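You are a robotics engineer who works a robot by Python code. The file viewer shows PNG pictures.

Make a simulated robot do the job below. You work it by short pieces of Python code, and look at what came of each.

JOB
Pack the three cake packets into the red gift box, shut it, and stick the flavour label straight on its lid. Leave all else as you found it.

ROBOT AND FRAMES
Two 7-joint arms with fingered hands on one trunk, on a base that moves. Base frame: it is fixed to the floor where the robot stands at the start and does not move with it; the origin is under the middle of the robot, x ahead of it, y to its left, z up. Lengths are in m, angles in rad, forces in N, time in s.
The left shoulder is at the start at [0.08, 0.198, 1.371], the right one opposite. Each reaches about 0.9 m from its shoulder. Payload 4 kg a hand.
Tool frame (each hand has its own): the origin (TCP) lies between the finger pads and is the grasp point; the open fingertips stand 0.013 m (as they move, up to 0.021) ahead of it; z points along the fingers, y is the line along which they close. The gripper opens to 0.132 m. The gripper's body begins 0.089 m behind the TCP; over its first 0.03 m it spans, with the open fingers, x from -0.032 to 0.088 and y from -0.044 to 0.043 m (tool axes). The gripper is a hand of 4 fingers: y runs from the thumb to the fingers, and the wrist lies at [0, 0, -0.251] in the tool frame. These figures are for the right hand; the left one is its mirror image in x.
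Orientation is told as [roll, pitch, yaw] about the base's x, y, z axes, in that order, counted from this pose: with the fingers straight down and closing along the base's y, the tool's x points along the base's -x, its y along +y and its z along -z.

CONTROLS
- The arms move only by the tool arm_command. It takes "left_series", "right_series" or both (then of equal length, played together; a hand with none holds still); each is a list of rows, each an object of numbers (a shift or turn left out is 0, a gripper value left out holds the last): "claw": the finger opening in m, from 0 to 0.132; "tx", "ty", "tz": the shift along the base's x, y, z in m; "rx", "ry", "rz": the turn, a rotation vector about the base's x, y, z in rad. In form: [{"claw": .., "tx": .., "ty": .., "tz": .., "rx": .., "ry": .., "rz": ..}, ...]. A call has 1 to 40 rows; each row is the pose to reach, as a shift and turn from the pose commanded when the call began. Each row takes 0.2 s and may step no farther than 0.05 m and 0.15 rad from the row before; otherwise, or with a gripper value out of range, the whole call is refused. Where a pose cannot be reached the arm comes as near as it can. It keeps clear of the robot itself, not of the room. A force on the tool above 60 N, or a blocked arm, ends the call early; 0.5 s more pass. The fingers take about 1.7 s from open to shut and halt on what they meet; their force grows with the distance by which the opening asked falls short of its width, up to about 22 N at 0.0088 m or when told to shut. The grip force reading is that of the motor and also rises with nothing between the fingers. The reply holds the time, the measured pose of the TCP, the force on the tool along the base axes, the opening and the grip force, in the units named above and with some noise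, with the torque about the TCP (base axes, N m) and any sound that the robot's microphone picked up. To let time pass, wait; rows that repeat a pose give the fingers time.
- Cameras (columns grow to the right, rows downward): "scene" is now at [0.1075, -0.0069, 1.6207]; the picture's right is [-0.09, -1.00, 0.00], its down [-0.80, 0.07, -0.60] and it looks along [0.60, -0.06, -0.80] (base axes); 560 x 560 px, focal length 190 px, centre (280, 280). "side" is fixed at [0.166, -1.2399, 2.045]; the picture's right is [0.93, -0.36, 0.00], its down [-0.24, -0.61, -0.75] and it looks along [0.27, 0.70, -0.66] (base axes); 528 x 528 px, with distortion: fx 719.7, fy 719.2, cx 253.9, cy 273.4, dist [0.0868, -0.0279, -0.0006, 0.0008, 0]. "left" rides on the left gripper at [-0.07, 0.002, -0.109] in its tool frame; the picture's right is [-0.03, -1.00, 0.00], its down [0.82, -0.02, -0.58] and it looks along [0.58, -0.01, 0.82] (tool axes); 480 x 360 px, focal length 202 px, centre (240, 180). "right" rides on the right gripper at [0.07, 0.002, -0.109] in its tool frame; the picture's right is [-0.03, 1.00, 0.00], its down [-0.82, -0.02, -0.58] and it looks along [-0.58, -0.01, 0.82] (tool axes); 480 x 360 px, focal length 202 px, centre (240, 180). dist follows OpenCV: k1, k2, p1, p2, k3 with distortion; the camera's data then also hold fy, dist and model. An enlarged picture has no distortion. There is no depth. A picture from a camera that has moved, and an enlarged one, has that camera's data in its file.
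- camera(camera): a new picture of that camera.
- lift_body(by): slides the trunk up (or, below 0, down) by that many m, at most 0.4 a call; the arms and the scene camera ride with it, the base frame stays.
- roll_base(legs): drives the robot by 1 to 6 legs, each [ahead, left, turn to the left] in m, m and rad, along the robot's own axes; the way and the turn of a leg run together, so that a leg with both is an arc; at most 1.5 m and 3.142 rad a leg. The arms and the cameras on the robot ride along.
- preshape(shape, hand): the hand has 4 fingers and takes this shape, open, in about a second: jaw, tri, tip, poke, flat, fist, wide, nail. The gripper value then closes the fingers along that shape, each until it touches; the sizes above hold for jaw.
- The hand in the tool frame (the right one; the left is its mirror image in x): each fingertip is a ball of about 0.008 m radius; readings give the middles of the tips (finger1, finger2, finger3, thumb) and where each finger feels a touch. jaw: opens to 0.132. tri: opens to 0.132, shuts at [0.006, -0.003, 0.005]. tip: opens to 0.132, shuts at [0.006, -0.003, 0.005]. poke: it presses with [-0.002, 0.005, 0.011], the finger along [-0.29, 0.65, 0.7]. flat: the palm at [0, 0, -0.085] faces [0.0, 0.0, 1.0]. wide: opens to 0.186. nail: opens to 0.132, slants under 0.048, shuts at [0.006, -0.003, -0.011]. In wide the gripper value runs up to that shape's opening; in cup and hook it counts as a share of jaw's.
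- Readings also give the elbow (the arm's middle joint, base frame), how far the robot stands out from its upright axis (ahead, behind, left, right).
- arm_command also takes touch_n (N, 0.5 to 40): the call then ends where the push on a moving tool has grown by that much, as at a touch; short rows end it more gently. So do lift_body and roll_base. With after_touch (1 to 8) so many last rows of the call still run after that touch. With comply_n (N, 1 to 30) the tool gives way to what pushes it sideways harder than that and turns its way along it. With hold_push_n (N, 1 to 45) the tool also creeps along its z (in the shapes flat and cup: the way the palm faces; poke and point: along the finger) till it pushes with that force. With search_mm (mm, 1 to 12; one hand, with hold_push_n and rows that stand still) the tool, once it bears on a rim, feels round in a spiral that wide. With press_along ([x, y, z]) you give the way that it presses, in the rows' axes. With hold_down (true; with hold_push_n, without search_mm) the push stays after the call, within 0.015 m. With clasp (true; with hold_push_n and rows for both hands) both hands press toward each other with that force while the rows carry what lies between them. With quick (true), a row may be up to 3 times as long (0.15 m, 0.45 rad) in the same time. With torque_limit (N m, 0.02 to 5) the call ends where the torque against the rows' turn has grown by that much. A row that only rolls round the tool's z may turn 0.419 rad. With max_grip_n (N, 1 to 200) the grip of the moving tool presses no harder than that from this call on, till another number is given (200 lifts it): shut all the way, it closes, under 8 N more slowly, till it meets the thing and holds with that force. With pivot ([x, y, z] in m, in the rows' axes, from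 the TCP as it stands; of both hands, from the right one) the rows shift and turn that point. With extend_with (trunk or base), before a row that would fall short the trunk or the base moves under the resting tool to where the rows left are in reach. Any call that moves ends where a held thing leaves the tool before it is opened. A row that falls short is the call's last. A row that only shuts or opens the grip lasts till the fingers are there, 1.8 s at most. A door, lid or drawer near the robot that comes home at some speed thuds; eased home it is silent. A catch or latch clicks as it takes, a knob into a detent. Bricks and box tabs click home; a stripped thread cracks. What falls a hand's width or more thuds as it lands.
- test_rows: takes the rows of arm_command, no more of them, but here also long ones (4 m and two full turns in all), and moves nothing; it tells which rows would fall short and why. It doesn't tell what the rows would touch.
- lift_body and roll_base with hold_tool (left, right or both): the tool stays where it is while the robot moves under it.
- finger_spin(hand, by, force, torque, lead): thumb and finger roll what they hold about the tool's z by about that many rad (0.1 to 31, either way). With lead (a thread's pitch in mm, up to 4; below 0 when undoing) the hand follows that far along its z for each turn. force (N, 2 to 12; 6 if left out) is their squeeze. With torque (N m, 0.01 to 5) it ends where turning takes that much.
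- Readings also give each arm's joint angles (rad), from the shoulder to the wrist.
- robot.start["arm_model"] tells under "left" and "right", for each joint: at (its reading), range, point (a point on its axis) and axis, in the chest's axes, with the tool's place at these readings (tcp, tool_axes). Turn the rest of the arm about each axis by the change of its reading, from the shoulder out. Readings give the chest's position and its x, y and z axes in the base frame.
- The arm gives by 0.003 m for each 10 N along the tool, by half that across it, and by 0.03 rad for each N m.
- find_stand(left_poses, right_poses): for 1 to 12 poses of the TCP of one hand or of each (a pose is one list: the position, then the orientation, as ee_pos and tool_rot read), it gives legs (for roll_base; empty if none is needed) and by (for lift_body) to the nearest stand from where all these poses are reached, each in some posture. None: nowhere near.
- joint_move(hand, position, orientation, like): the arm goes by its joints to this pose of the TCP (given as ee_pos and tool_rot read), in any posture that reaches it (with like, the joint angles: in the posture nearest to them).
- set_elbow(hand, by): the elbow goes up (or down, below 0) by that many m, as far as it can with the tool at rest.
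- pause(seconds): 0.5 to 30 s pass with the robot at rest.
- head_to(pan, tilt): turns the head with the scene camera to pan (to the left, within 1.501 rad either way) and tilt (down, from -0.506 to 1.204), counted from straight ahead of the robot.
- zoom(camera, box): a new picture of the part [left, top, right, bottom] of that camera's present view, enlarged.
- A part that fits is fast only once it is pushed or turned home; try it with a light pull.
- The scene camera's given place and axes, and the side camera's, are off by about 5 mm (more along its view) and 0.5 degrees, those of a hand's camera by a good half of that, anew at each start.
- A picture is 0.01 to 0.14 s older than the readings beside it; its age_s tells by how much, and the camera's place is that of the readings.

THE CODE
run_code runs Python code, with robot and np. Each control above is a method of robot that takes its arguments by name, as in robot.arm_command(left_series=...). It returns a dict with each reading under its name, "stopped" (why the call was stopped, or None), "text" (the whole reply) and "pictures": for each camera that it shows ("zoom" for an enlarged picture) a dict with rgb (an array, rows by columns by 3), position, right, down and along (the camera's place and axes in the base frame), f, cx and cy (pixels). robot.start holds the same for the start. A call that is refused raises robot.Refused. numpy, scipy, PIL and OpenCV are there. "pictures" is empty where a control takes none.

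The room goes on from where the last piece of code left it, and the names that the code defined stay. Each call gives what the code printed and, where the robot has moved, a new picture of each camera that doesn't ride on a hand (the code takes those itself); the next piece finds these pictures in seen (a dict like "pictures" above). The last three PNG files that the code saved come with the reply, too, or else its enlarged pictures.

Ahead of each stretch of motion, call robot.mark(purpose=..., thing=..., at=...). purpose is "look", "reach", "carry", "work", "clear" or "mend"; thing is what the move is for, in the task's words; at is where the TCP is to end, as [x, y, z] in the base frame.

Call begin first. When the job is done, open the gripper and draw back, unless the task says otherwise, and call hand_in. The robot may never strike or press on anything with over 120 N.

Request:
begin()

```text
The code runs in /workdir/runs/start0.
t: 0.0
left_ee_pos: [0.3278, 0.3523, 0.9523]
left_tool_rot: [0.001, 0.001, 0.0]
left_ft_force: [0.9, 0.5, -1.0]
left_wrist_torque: [-0.01, 0.03, 0.03]
left_width: 0.1317
left_grasp_force: 0.0
left_shape: jaw
left_fingertips: [[-0.0186, 0.0744, 0.0056], [0.0179, 0.074, 0.0048], [0.0181, -0.0745, 0.0048], [-0.0183, -0.0738, 0.0043]]
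left_joint angles: [0.559, -0.621, 1.038, 1.632, 1.881, 2.822, 2.894]
left_elbow: [0.0816, 0.1997, 1.0945]
right_ee_pos: [0.3794, -0.259, 0.9535]
right_tool_rot: [0.0, 0.0, 0.001]
right_ft_force: [-0.6, 0.3, 0.1]
right_wrist_torque: [0.01, 0.02, 0.02]
right_width: 0.1318
right_grasp_force: 0.1
right_shape: jaw
right_fingertips: [[0.018, 0.0738, 0.005], [-0.0177, 0.0746, 0.0055], [-0.0174, -0.0734, 0.0051], [0.0186, -0.0736, 0.0048]]
right_joint angles: [0.204, -0.672, 1.199, 1.466, 2.04, 2.646, 0.265]
right_elbow: [0.09, -0.1974, 1.1146]
trunk travel left (down, up): [-0.78, 0.06]
robot x, y, heading: [-0.0004, 0.0032, -0.001]
stands out: [0.434, 0.275, 0.435, 0.342]
chest position: [0.0005, 0.0004, 1.3705]
chest axes: [[1.0, 0.0, -0.001], [0.0, 1.0, -0.0001], [0.001, 0.0001, 1.0]]
head pan, tilt: [-0.094, 0.925]
at 0 s; pictures: scene, side
```

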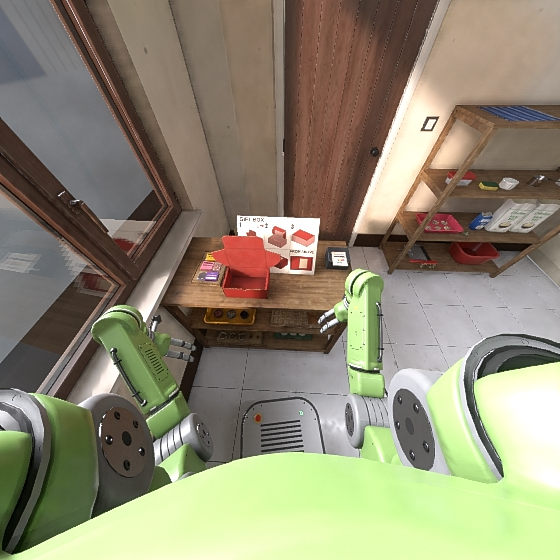

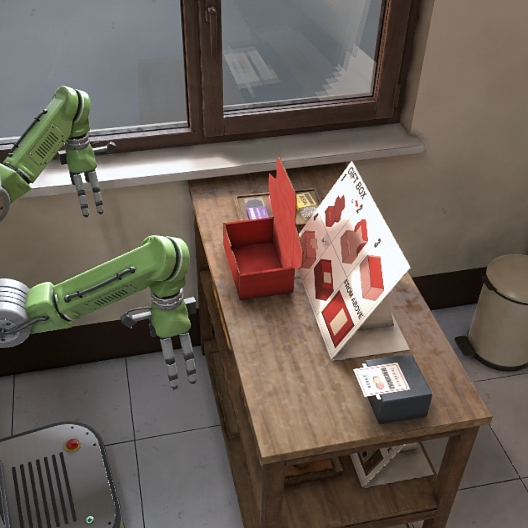

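```python
from PIL import Image
import json
def save(p,name,scale=1):
    im=Image.fromarray(np.asarray(p['rgb']).astype(np.uint8))
    if scale!=1: im=im.resize((int(im.width*scale),int(im.height*scale)),Image.LANCZOS)
    im.save(name)
Z={}
def zm(cam,box,name,scale=1):
    r=robot.zoom(camera=cam,box=box)
    p=r['pictures']['zoom']; Z[name]=p; save(p,name+'.png',scale); return p
p=zm('scene',[230,200,330,300],'s1',1.5)
print({k:v for k,v in p.items() if k!='rgb'}, p['rgb'].shape)
zm('scene',[185,220,285,320],'s2',1.5)
zm('scene',[300,230,370,300],'s3',1.5)
print(robot.start.keys())
print(robot.start['arm_model'])
```

```text
{'position': array([ 0.1075, -0.0069,  1.6207]), 'right': array([-9.360e-02, -9.956e-01,  2.000e-04]), 'down': array([-0.7955,  0.0747, -0.6014]), 'along': array([ 0.5987, -0.0565, -0.799 ]), 'f': 1066.8, 'cx': 280.0, 'cy': 448.0, 'age_s': 0.024} (560, 560, 3)
dict_keys(['stopped', 'text', 't', 'left_ee_pos', 'left_tool_rot', 'left_ft_force', 'left_wrist_torque', 'left_width', 'left_grasp_force', 'left_shape', 'left_fingertips', 'left_joint angles', 'left_elbow', 'right_ee_pos', 'right_tool_rot', 'right_ft_force', 'right_wrist_torque', 'right_width', 'right_grasp_force', 'right_shape', 'right_fingertips', 'right_joint angles', 'right_elbow', 'trunk travel left (down, up)', 'robot x, y, heading', 'stands out', 'chest position', 'chest axes', 'head pan, tilt', 'pictures', 'arm_model'])
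{'left': {'at': [0.55903, -0.62064, 1.03899, 1.63258, 1.88146, 2.82307, 2.89323], 'range': [[-1.8675, 1.8675], [-1.15192, 2.16421], [-0.45379, 1.65806], [0.03491, 2.56563], [-2.86234, 2.86234], [-2.86234, 2.86234], [-3.00197, 3.00197]], 'point': [[0.0786, 0.1973, 0.1003], [0.0787, 0.1974, 0.0002], [-0.004, 0.1456, -0.1365], [0.0819, 0.1992, -0.2752], [0.1694, 0.254, -0.2619], [0.3253, 0.3516, -0.1659], [0.3254, 0.3516, -0.2359]], 'axis': [[-0.001, -0.0001, 1.0], [0.5304, -0.8478, 0.0004], [0.5304, -0.8478, 0.0004], [0.5304, -0.8478, 0.0004], [-0.7514, -0.4703, -0.4628], [-0.8399, -0.2129, 0.4993], [-0.001, -0.0002, 1.0]], 'slides': [False, False, False, False, False, False, False], 'tcp': [0.3256, 0.3516, -0.4173], 'tool_axes': [[-1.0, 0.0001, -0.001], [0.0001, 1.0, 0.0002], [0.001, 0.0002, -1.0]]}, 'right': {'at': [0.20351, -0.67248, 1.19939, 1.46555, 2.03959, 2.6454, 0.26546], 'range': [[-1.8675, 1.8675], [-1.15192, 2.16421], [-0.45379, 1.65806], [0.03491, 2.56563], [-2.86234, 2.86234], [-2.86234, 2.86234], [-3.00197, 3.00197]], 'point': [[0.0786, -0.1977, 0.1002], [0.0787, -0.1977, 0.0002], [-0.0237, -0.1766, -0.1313], [0.0897, -0.1999, -0.2582], [0.1914, -0.2209, -0.251], [0.3767, -0.2591, -0.1659], [0.3768, -0.2591, -0.2359]], 'axis': [[0.001, 0.0001, -1.0], [-0.2021, -0.9794, -0.0003], [-0.2021, -0.9794, -0.0003], [-0.2021, -0.9794, -0.0003], [0.8932, -0.1844, 0.4102], [0.8362, 0.2271, -0.4993], [0.0011, 0.0001, -1.0]], 'slides': [False, False, False, False, False, False, False], 'tcp': [0.377, -0.2591, -0.4173], 'tool_axes': [[-1.0, 0.0001, -0.0011], [0.0001, 1.0, 0.0001], [0.0011, 0.0001, -1.0]]}}
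at 0 s; pictures: s1.png, s2.png, s3.png
```

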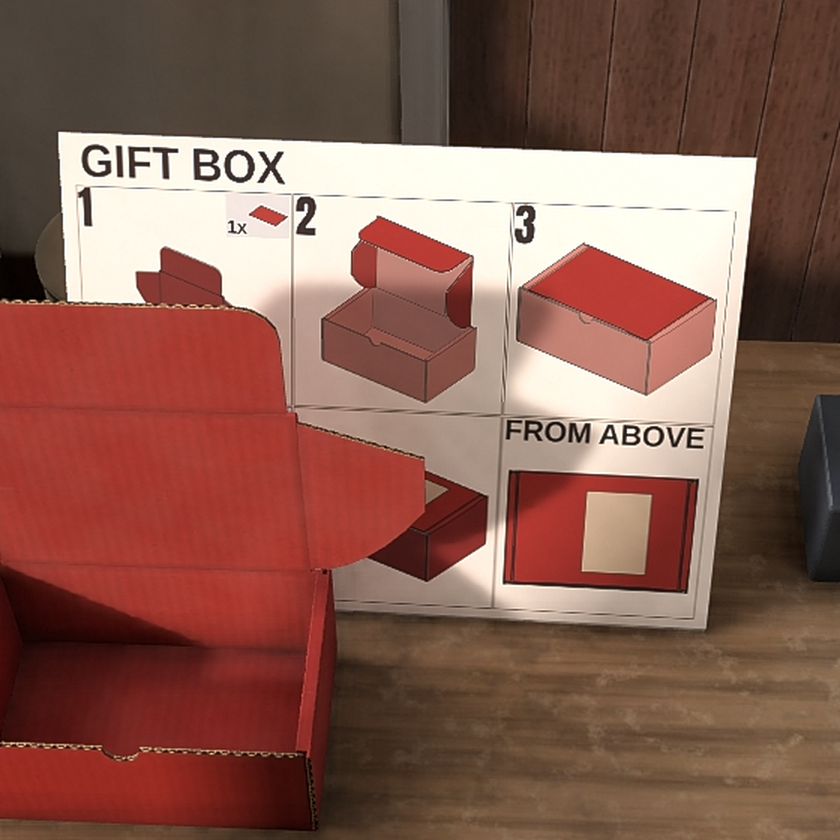

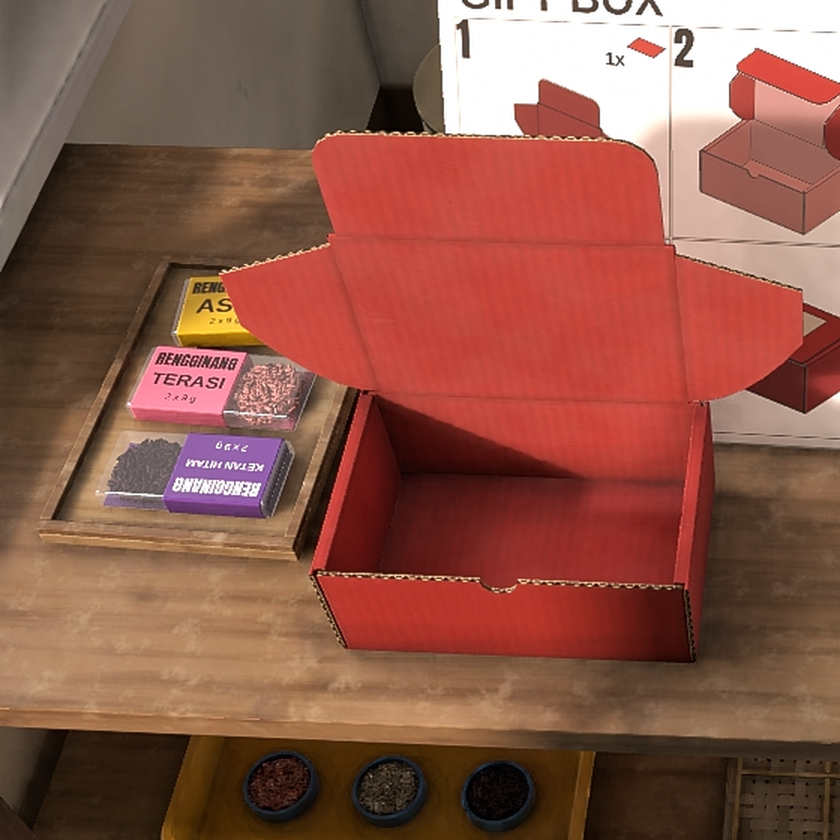

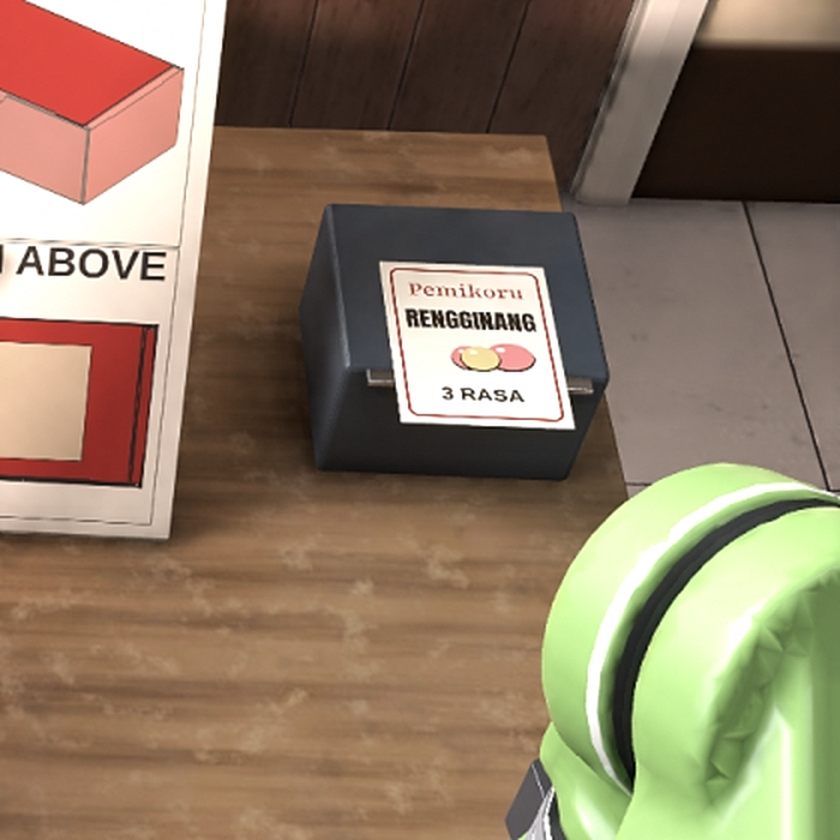

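```python
zm('side',[280,150,420,370],'d1',1.6)
zm('side',[205,150,335,310],'d2',1.6)
zm('side',[340,335,450,445],'d3',1.6)
for k in ['d1','d2','d3']:
    print({a:v for a,v in Z[k].items() if a!='rgb'}, Z[k]['rgb'].shape)
```

```text
{'position': array([ 0.166 , -1.2399,  2.045 ]), 'right': array([ 0.9336, -0.3584,  0.    ]), 'down': array([-0.2361, -0.6149, -0.7525]), 'along': array([ 0.2697,  0.7025, -0.6586]), 'f': 1730.4, 'cx': 33.9, 'cy': 295.9, 'age_s': 0.02} (528, 528, 3)
{'position': array([ 0.166 , -1.2399,  2.045 ]), 'right': array([ 0.9336, -0.3584,  0.    ]), 'down': array([-0.2361, -0.6149, -0.7525]), 'along': array([ 0.2697,  0.7025, -0.6586]), 'f': 2379.2, 'cx': 210.9, 'cy': 406.8, 'age_s': 0.02} (528, 528, 3)
{'position': array([ 0.166 , -1.2399,  2.045 ]), 'right': array([ 0.9336, -0.3584,  0.    ]), 'down': array([-0.2361, -0.6149, -0.7525]), 'along': array([ 0.2697,  0.7025, -0.6586]), 'f': 3468.7, 'cx': -411.4, 'cy': -295.1, 'age_s': 0.02} (528, 528, 3)
at 0 s; pictures: d1.png, d2.png, d3.png
```

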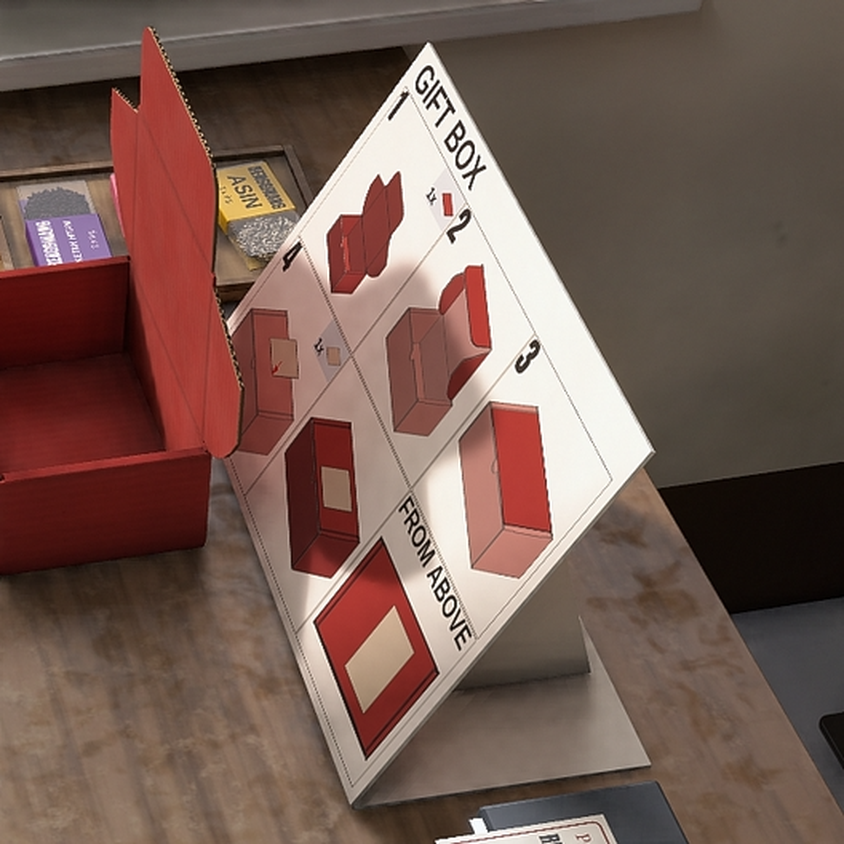

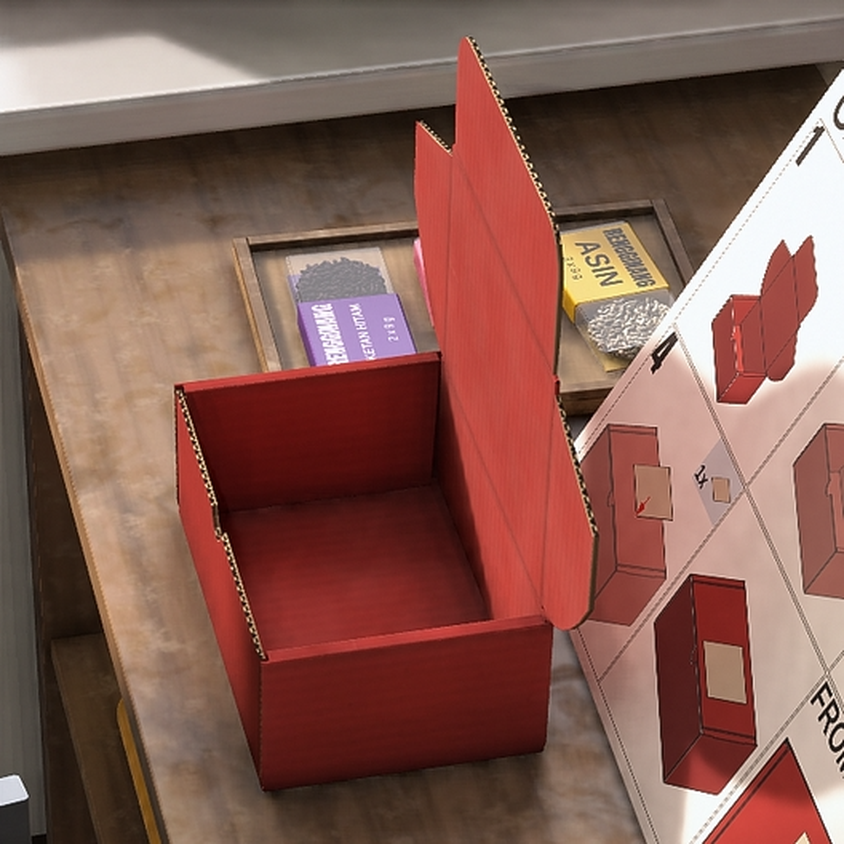

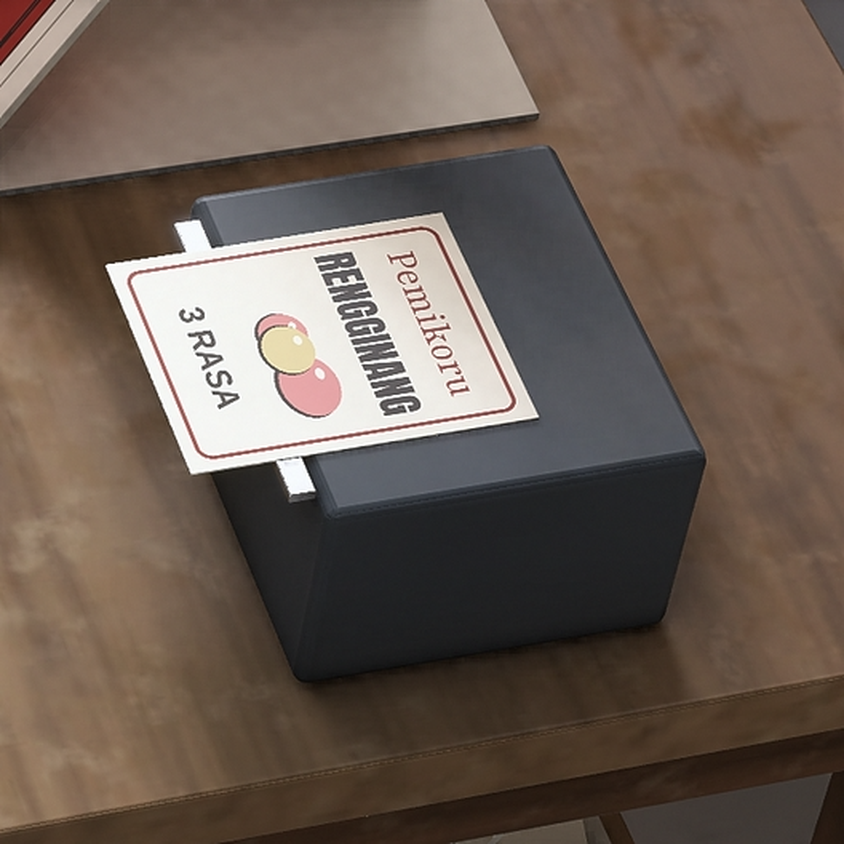

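```python
def ray(p,u,v,s=1):
    u=(u+0.5)/s-0.5 if False else u/s; v=v/s
    d=p['along']+p['right']*(u-p['cx'])/p['f']+p['down']*(v-p['cy'])/p['f']
    return np.array(p['position']),d/np.linalg.norm(d)
def tri(*rays):
    A=np.zeros((3,3));b=np.zeros(3)
    for o,d in rays:
        M=np.eye(3)-np.outer(d,d);A+=M;b+=M@o
    x=np.linalg.solve(A,b)
    e=[np.linalg.norm(np.cross(x-o,d)) for o,d in rays]
    return x,np.round(max(e)*2,4)
def onz(r,z):
    o,d=r; return o+d*(z-o[2])/d[2]
def proj(p,X,s=1):
    d=np.array(X)-p['position']; z=d@p['along']
    return np.array([p['cx']+p['f']*(d@p['right'])/z,p['cy']+p['f']*(d@p['down'])/z])*s
np.set_printoptions(precision=4,suppress=True)
pts={'FL top':((312,572),(177,386)),'FR top':((691,586),(263,660)),'FR bot':((696,661),(265,790)),
'BL top':((361,392),(440,353)),'BR top':((709,402),(551,620)),
'BL in bot':((400,473),(433,484)),
'lidL':((330,236),(452,150)),'lidR':((675,245),(557,378)),
'flapL tip':((221,272),(418,122)),'flapR tip':((802,290),(597,530)),
'tray FL':((39,523),(234,240)),'tray BL':((167,258),(662,199)),
'purple':((187,434),(398,293)),'purple2':((171,484),(299,303)),
'yel':((190,277),(626,222)),
}
for k,(a,b) in pts.items():
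    print(k,*tri(ray(Z['s2'],*a,1.5),ray(Z['d2'],*b,1.6)))
pts={'lab FL':((399,422),(106,264)),'lab FR':((575,429),(191,474)),'lab BL':((379,261),(442,212)),'lab BR':((544,267),(539,417)),
'disp BL':((328,205),(551,146)),'disp BR':((574,213),(705,456)),'disp FL':((348,368),(193,202)),'disp FR':((607,378),(328,516)),'disp FRbot':((568,479),(300,681))}
for k,(a,b) in pts.items():
    print(k,*tri(ray(Z['s3'],*a,1.5),ray(Z['d3'],*b,1.6)))
pts={'card TL':((59,132),(429,42)),'card TR':((756,157),(652,451)),'card BR':((706,629),(353,806))}
for k,(a,b) in pts.items():
    print(k,*tri(ray(Z['s1'],*a,1.5),ray(Z['d1'],*b,1.6)))
zm('scene',[280,245,320,280],'c1',1.5)
zm('side',[295,185,365,285],'c2',1.6)
zm('side',[300,250,380,350],'c3',1.6)
```

```text
FL top [0.6381 0.2158 0.884 ] 0.001
FR top [0.6076 0.0053 0.884 ] 0.0012
FR bot [0.6087 0.0064 0.8012] 0.0031
BL top [0.7741 0.1992 0.8796] 0.0014
BR top [ 0.7445 -0.0127  0.8802] 0.0003
BL in bot [0.7684 0.1898 0.8038] 0.0006
lidL [0.7733 0.188  1.0098] 0.0021
lidR [0.7471 0.0003 1.0111] 0.002
flapL tip [0.783  0.2567 0.9804] 0.0042
flapR tip [ 0.7381 -0.0684  0.9786] 0.0011
tray FL [0.7355 0.4058 0.8235] 0.0025
tray BL [0.9777 0.3659 0.8142] 0.0074
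purple [0.8007 0.3248 0.8239] 0.0049
purple2 [0.744  0.3213 0.8381] 0.0025
yel [0.9447 0.3419 0.8238] 0.0045
lab FL [ 0.7402 -0.3488  0.8656] 0.0068
lab FR [ 0.7281 -0.4241  0.8659] 0.0079
lab BL [ 0.838  -0.3653  0.8658] 0.0071
lab BR [ 0.8261 -0.4403  0.866 ] 0.0082
disp BL [ 0.881  -0.3523  0.8626] 0.006
disp BR [ 0.8626 -0.4667  0.8634] 0.0079
disp FL [ 0.775  -0.3352  0.8638] 0.0073
disp FR [ 0.7571 -0.4485  0.8641] 0.0088
disp FRbot [ 0.7565 -0.4506  0.7947] 0.0087
card TL [0.9562 0.1301 1.0537] 0.0044
card TR [ 0.8886 -0.2788  1.0519] 0.0042
card BR [ 0.7385 -0.2557  0.7977] 0.0054
at 0 s; pictures: c1.png, c2.png, c3.png
```

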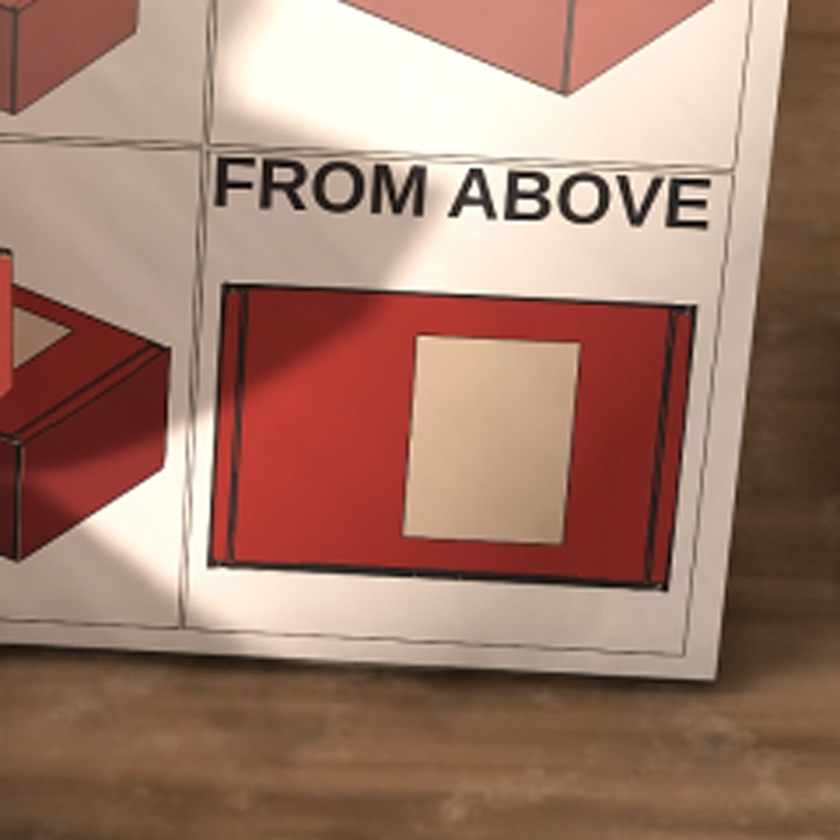

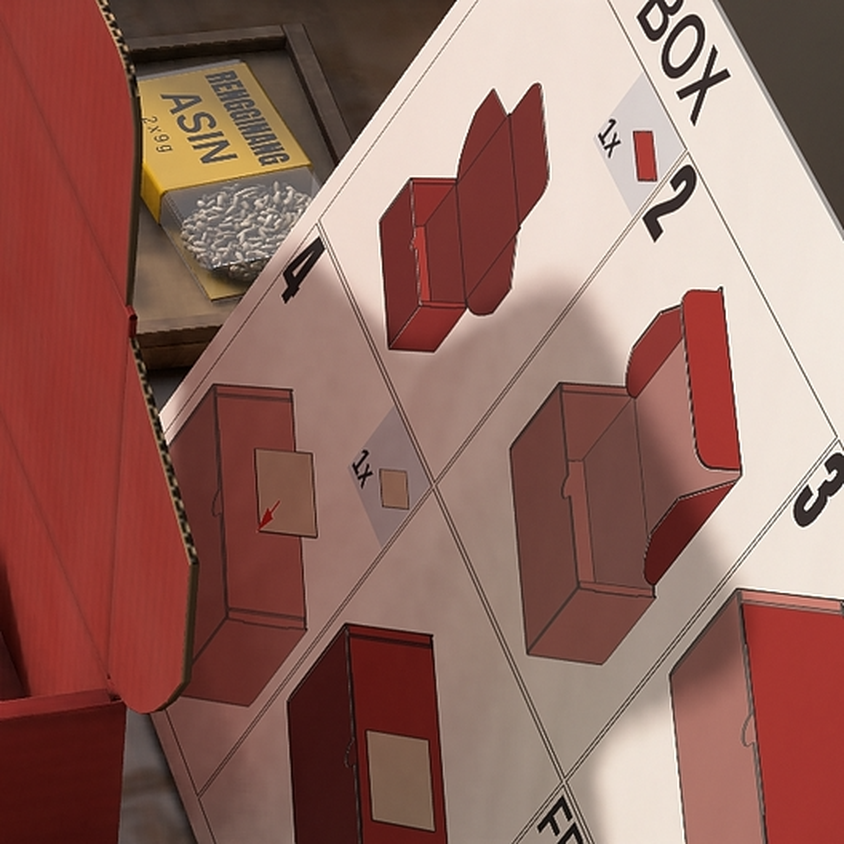

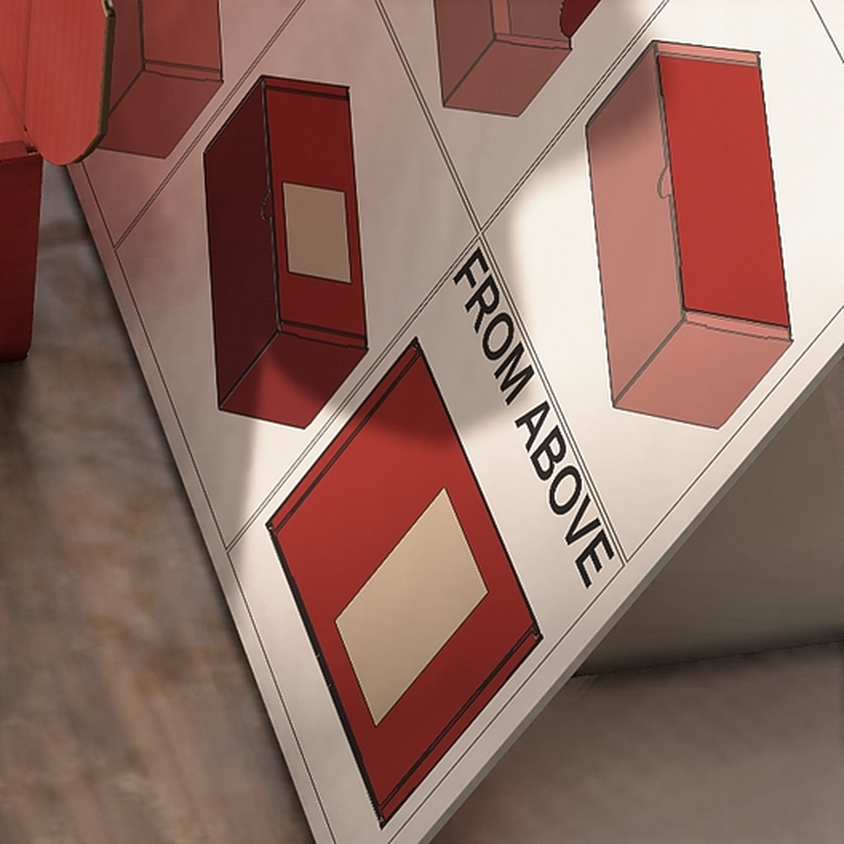

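```python
import cv2
H=cv2.getPerspectiveTransform(np.float32([(222,283),(697,305),(668,590),(207,567)]),np.float32([(0,0),(1,0),(1,1),(0,1)]))
print(cv2.perspectiveTransform(np.float32([[(418,336),(581,343),(564,545),(402,537)]]),H))
H=cv2.getPerspectiveTransform(np.float32([(417,338),(542,636),(383,829),(267,525)]),np.float32([(0,0),(1,0),(1,1),(0,1)]))
print(cv2.perspectiveTransform(np.float32([[(445,488),(488,592),(376,727),(335,621)]]),H))
zm('scene',[40,140,380,480],'w1',1.6)
zm('side',[0,0,528,528],'w2',1.7)
zm('scene',[188,245,232,289],'p1',1.6)
```

```text
[[[0.4208 0.1501]
  [0.7651 0.1479]
  [0.7677 0.8572]
  [0.4181 0.8572]]]
[[[0.4202 0.1484]
  [0.7651 0.1484]
  [0.761  0.8597]
  [0.4142 0.8598]]]
at 0 s; pictures: w1.png, w2.png, p1.png
```

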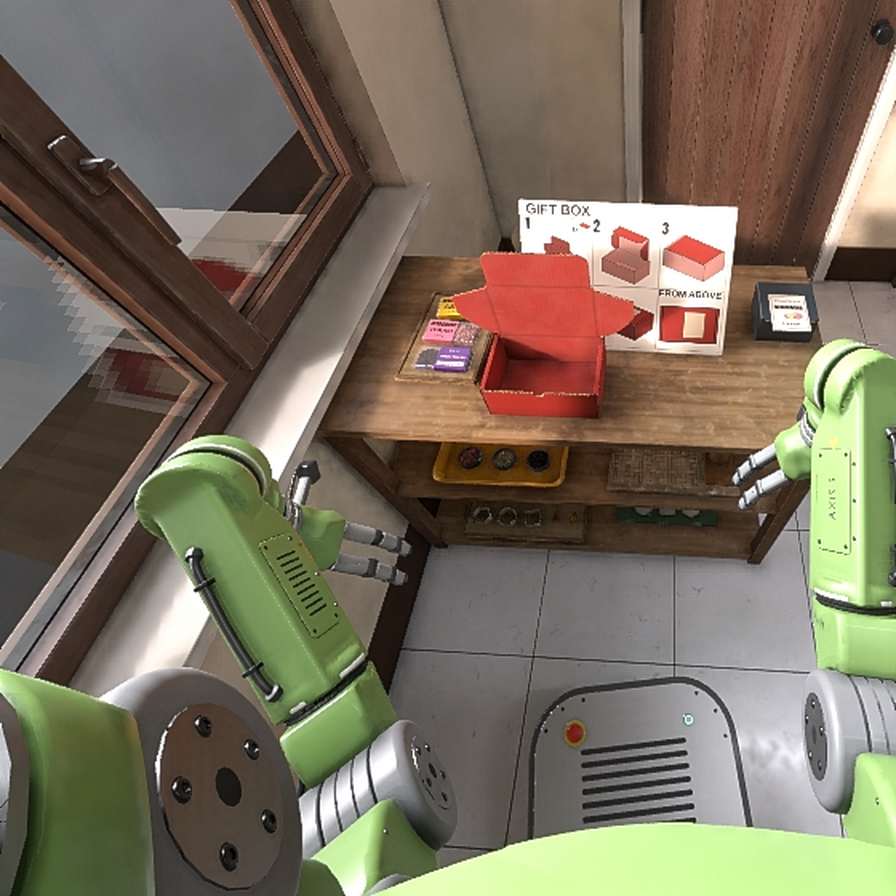

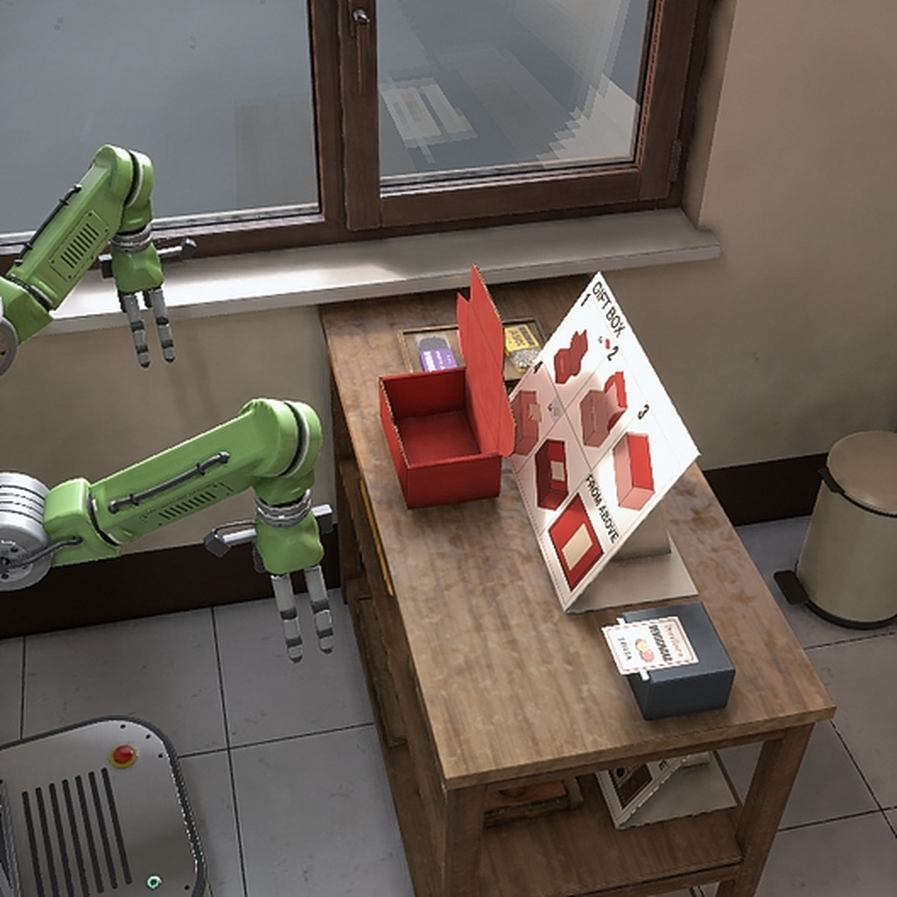

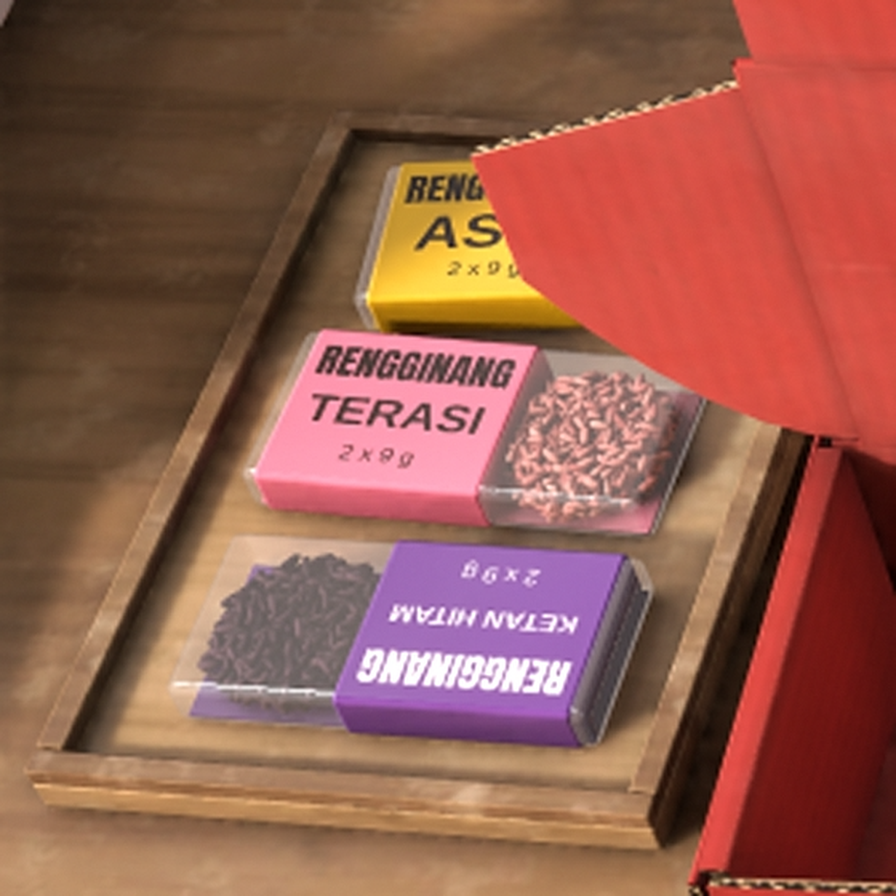

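```python
w1,w2=Z['w1'],Z['w2']
for k,uv in {'tFL':(320,308),'tFR':(444,779),'tBR':(836,706)}.items(): print(k,onz(ray(w2,*uv,1.7),0.8))
for k,uv in {'tFL':(318,431),'tmid':(600,444),'tBL':(405,257),'tBR':(806,267)}.items(): print(k,onz(ray(w1,*uv,1.6),0.8))
print('sill end',tri(ray(w1,430,184,1.6),ray(w2,720,243,1.7)))
zs=tri(ray(w1,430,184,1.6),ray(w2,720,243,1.7))[0][2]
print('sill',onz(ray(w2,50,322,1.7),zs),onz(ray(w2,400,280,1.7),zs))
print('estop',tri(ray(w1,574,733,1.6),ray(w2,123,755,1.7)))
zb=0.25
for uv in [(178,755),(205,860)]: print(onz(ray(w2,*uv,1.7),zb))
print('handle',tri(ray(w1,97,166,1.6),ray(w2,360,17,1.7)))
print('leg',onz(ray(w1,757,563,1.6),0),onz(ray(w1,442,548,1.6),0))
p1=Z['p1']
for z in (0.828,):
  for k,uvs in {'purple':[(172,683),(238,536),(632,555),(578,712)],'pink':[(247,472),(308,329),(706,362),(660,503)],'yel':[(357,290),(392,162)]}.items():
    print(k,[onz(ray(p1,*uv,1.6),z) for uv in uvs])
print('tray',[onz(ray(p1,*uv,1.6),0.818) for uv in [(25,773),(335,115),(655,825)]])
zm('side',[235,180,325,235],'p2',1.7)
zm('scene',[215,255,280,305],'b1',1.6)
zm('scene',[208,228,292,282],'b2',1.6)
```

```text
tFL [0.6406 0.5554 0.8   ]
tFR [ 0.4859 -0.4457  0.8   ]
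tBR [ 0.9825 -0.5214  0.8   ]
tFL [0.6328 0.5346 0.8   ]
tmid [0.5561 0.0107 0.8   ]
tBL [1.1177 0.4595 0.8   ]
tBR [ 0.9902 -0.511   0.8   ]
sill end (array([1.3751, 0.4271, 0.8401]), np.float64(0.0126))
sill [0.1833 0.6219 0.8401] [0.7846 0.5313 0.8401]
estop (array([0.1341, 0.1141, 0.2983]), np.float64(0.0171))
[0.2137 0.1165 0.25  ]
[ 0.2109 -0.0998  0.25  ]
handle (array([0.7535, 0.6117, 1.2785]), np.float64(0.0191))
leg [ 0.5287 -0.4383  0.    ] [0.668  0.5493 0.    ]
purple [array([0.7519, 0.3718, 0.828 ]), array([0.8003, 0.3627, 0.828 ]), array([0.784 , 0.2582, 0.828 ]), array([0.7327, 0.2669, 0.828 ])]
pink [array([0.8227, 0.3638, 0.828 ]), array([0.874 , 0.3552, 0.828 ]), array([0.8514, 0.2447, 0.828 ]), array([0.8014, 0.2525, 0.828 ])]
yel [array([0.8877, 0.3438, 0.828 ]), array([0.9376, 0.3409, 0.828 ])]
tray [array([0.734 , 0.4092, 0.818 ]), array([0.9693, 0.3645, 0.818 ]), array([0.7024, 0.2471, 0.818 ])]
at 0 s; pictures: p2.png, b1.png, b2.png
```

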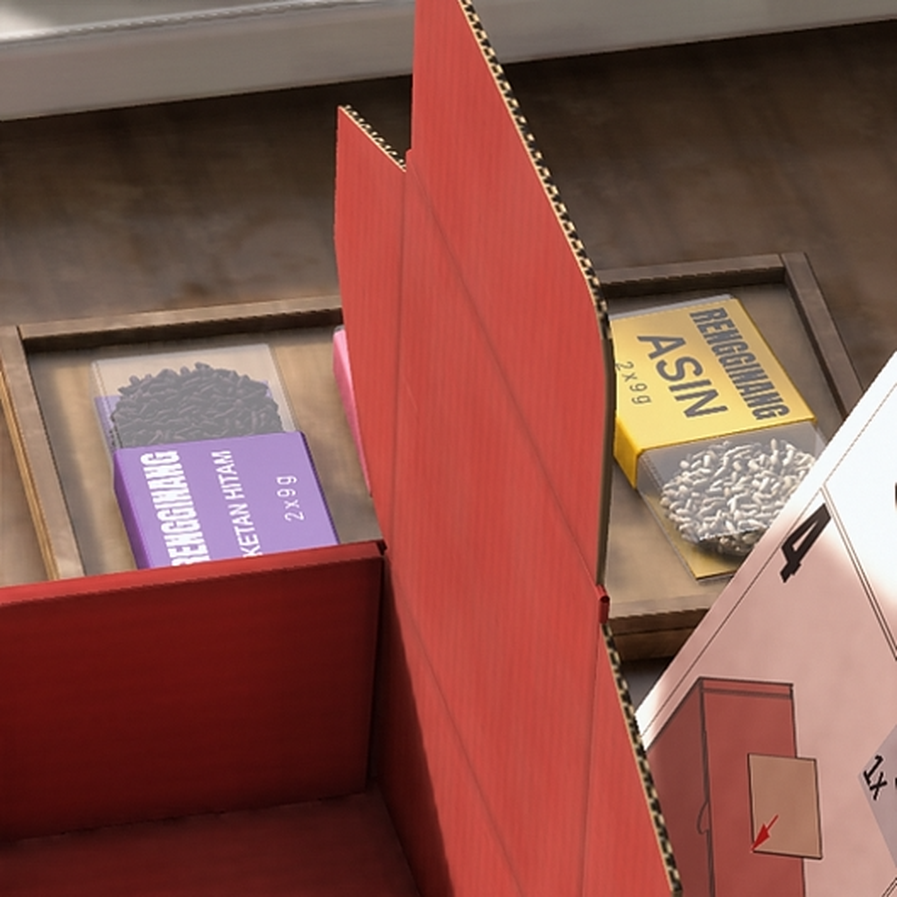

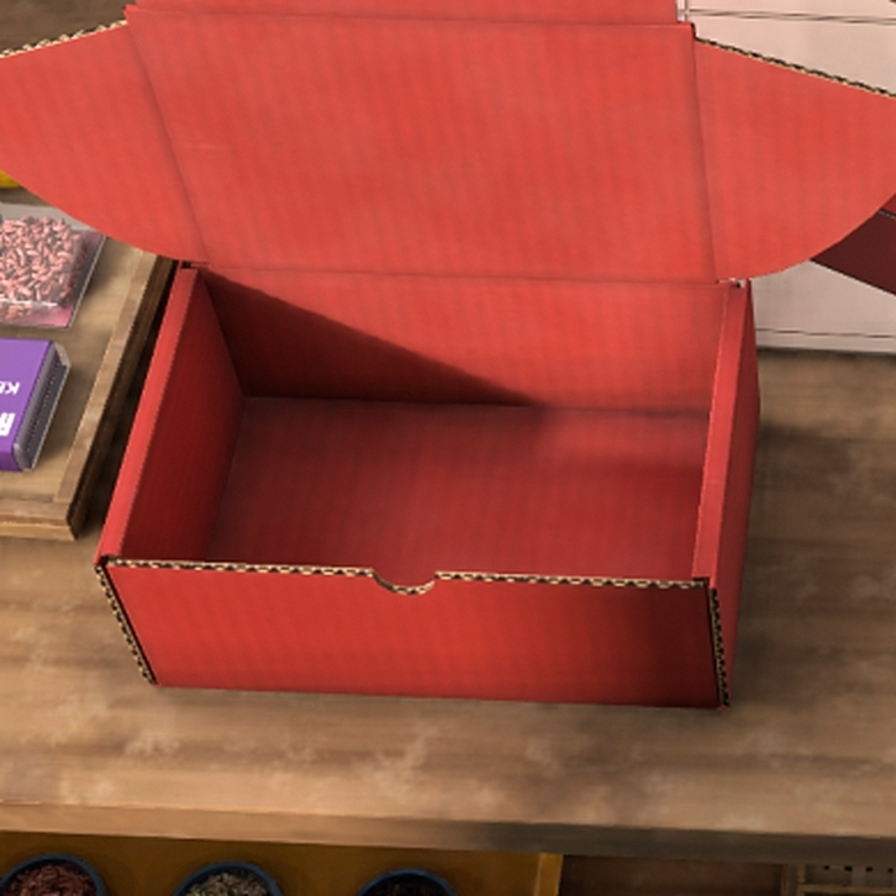

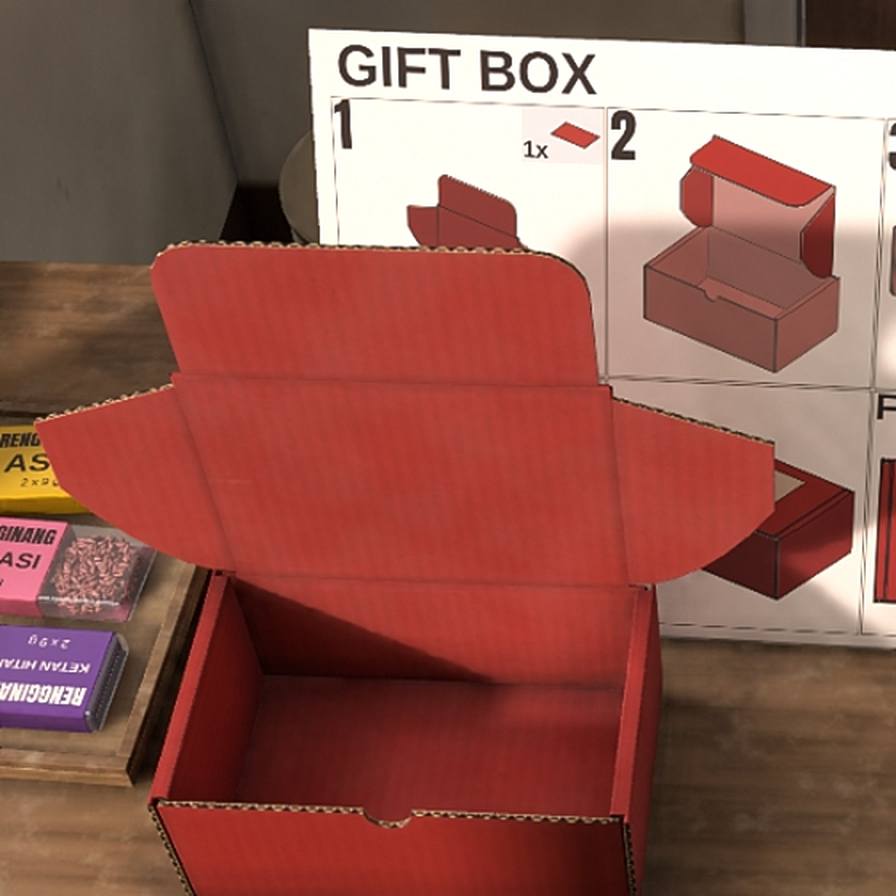

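```python
p1,p2,b1,b2=Z['p1'],Z['p2'],Z['b1'],Z['b2']
for k,(a,b) in {'pur FLtop':((172,683),(92,360)),'pur BLtop':((238,536),(270,344)),'pur slF':((337,700),(115,448)),'pur slB':((395,541),(303,432)),
 'yel slB':((402,162),(735,298)),'trayBL':((335,115),(805,253)),'tray FL':((25,773),(0,328)),'pink slF':((255,474),(334,330))}.items():
    print(k,*tri(ray(p1,*a,1.6),ray(p2,*b,1.7)))
yaw=np.radians(-8.2)
A=np.array([np.cos(yaw),np.sin(yaw),0]);L=np.array([-np.sin(yaw),np.cos(yaw),0]);U=np.array([0,0,1.])
O=np.array([0.691,0.102,0])
def toB(X): d=np.array(X)-O; return np.array([d@A,d@L,d[2]])
def frB(a,l,z): return O+a*A+l*L+z*U
def onpl(r,P,n):
    o,d=r; return o+d*((P-o)@n)/(d@n)
P=frB(0.0695,0,0)
for k,uv in {'tuckTL':(175,243),'tuckTR':(545,253),'tuck sideL':(151,270),'tuck sideR':(588,290),'lidTL':(173,374),'lidTR':(611,386),'fR root':(613,399),'fR tip':(774,443),'fR 2':(774,511),'fR3':(740,545),'fR4':(700,571),'fR5':(660,583),'hingeR':(630,585),'hingeL':(238,572),
 'fL tip':(35,422),'fL2':(63,493),'fL3':(150,548),'fL4':(205,568)}.items(): print(k,toB(onpl(ray(b2,*uv,1.6),P,A)))
for k,uv in {'FLo':(96,563),'FLi':(123,558),'FRi':(694,578),'FRo':(720,590),'BLo':(177,263),'BLi':(198,267),'BRi':(728,286),'BRo':(750,282)}.items(): print(k,toB(onz(ray(b1,*uv,1.6),0.882)))
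for k,uv in {'tuckT':(470,38),'tuckT2':(552,215)}.items(): print(k,toB(onpl(ray(Z['d2'],*uv,1.6),P,A)))
r=robot.camera(camera='left'); pl=r['pictures']['left']; save(pl,'hl.png',2)
r=robot.camera(camera='right'); pr=r['pictures']['right']; save(pr,'hr.png',2)
zm('side',[100,220,250,400],'h1',1.7)
```

```text
pur FLtop [0.7535 0.3725 0.8293] 0.0043
pur BLtop [0.8062 0.3657 0.8254] 0.0058
pur slF [0.7445 0.3297 0.829 ] 0.0047
pur slB [0.8004 0.3237 0.8244] 0.0041
yel slB [0.9451 0.3413 0.8236] 0.0044
trayBL [0.9811 0.3697 0.8114] 0.0067
tray FL [0.7381 0.4113 0.8179] 0.0067
pink slF [0.8258 0.3635 0.8272] 0.0051
tuckTL [0.0695 0.0792 1.0809]
tuckTR [ 0.0695 -0.0706  1.0821]
tuck sideL [0.0695 0.0925 1.0663]
tuck sideR [ 0.0695 -0.0866  1.0635]
lidTL [0.0695 0.0972 1.0083]
lidTR [ 0.0695 -0.0927  1.0102]
fR root [ 0.0695 -0.0931  1.0026]
fR tip [ 0.0695 -0.1626  0.9793]
fR 2 [ 0.0695 -0.1627  0.9355]
fR3 [ 0.0695 -0.1469  0.9114]
fR4 [ 0.0695 -0.1277  0.8918]
fR5 [ 0.0695 -0.1083  0.882 ]
hingeR [ 0.0695 -0.0938  0.8797]
hingeL [0.0695 0.0961 0.8784]
fL tip [0.0695 0.1669 0.9759]
fL2 [0.0695 0.1671 0.93  ]
fL3 [0.0695 0.1353 0.8936]
fL4 [0.0695 0.1118 0.8804]
FLo [-0.0692  0.1061  0.882 ]
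FLi [-0.0667  0.0974  0.882 ]
FRi [-0.0652 -0.098   0.882 ]
FRo [-0.0697 -0.1073  0.882 ]
BLo [0.066  0.1074 0.882 ]
BLi [0.0645 0.0992 0.882 ]
BRi [ 0.065  -0.0981  0.882 ]
BRo [ 0.0673 -0.1061  0.882 ]
tuckT [0.0695 0.0684 1.0916]
tuckT2 [ 0.0695 -0.0771  1.0901]
at 0 s; pictures: hl.png, hr.png, h1.png
```

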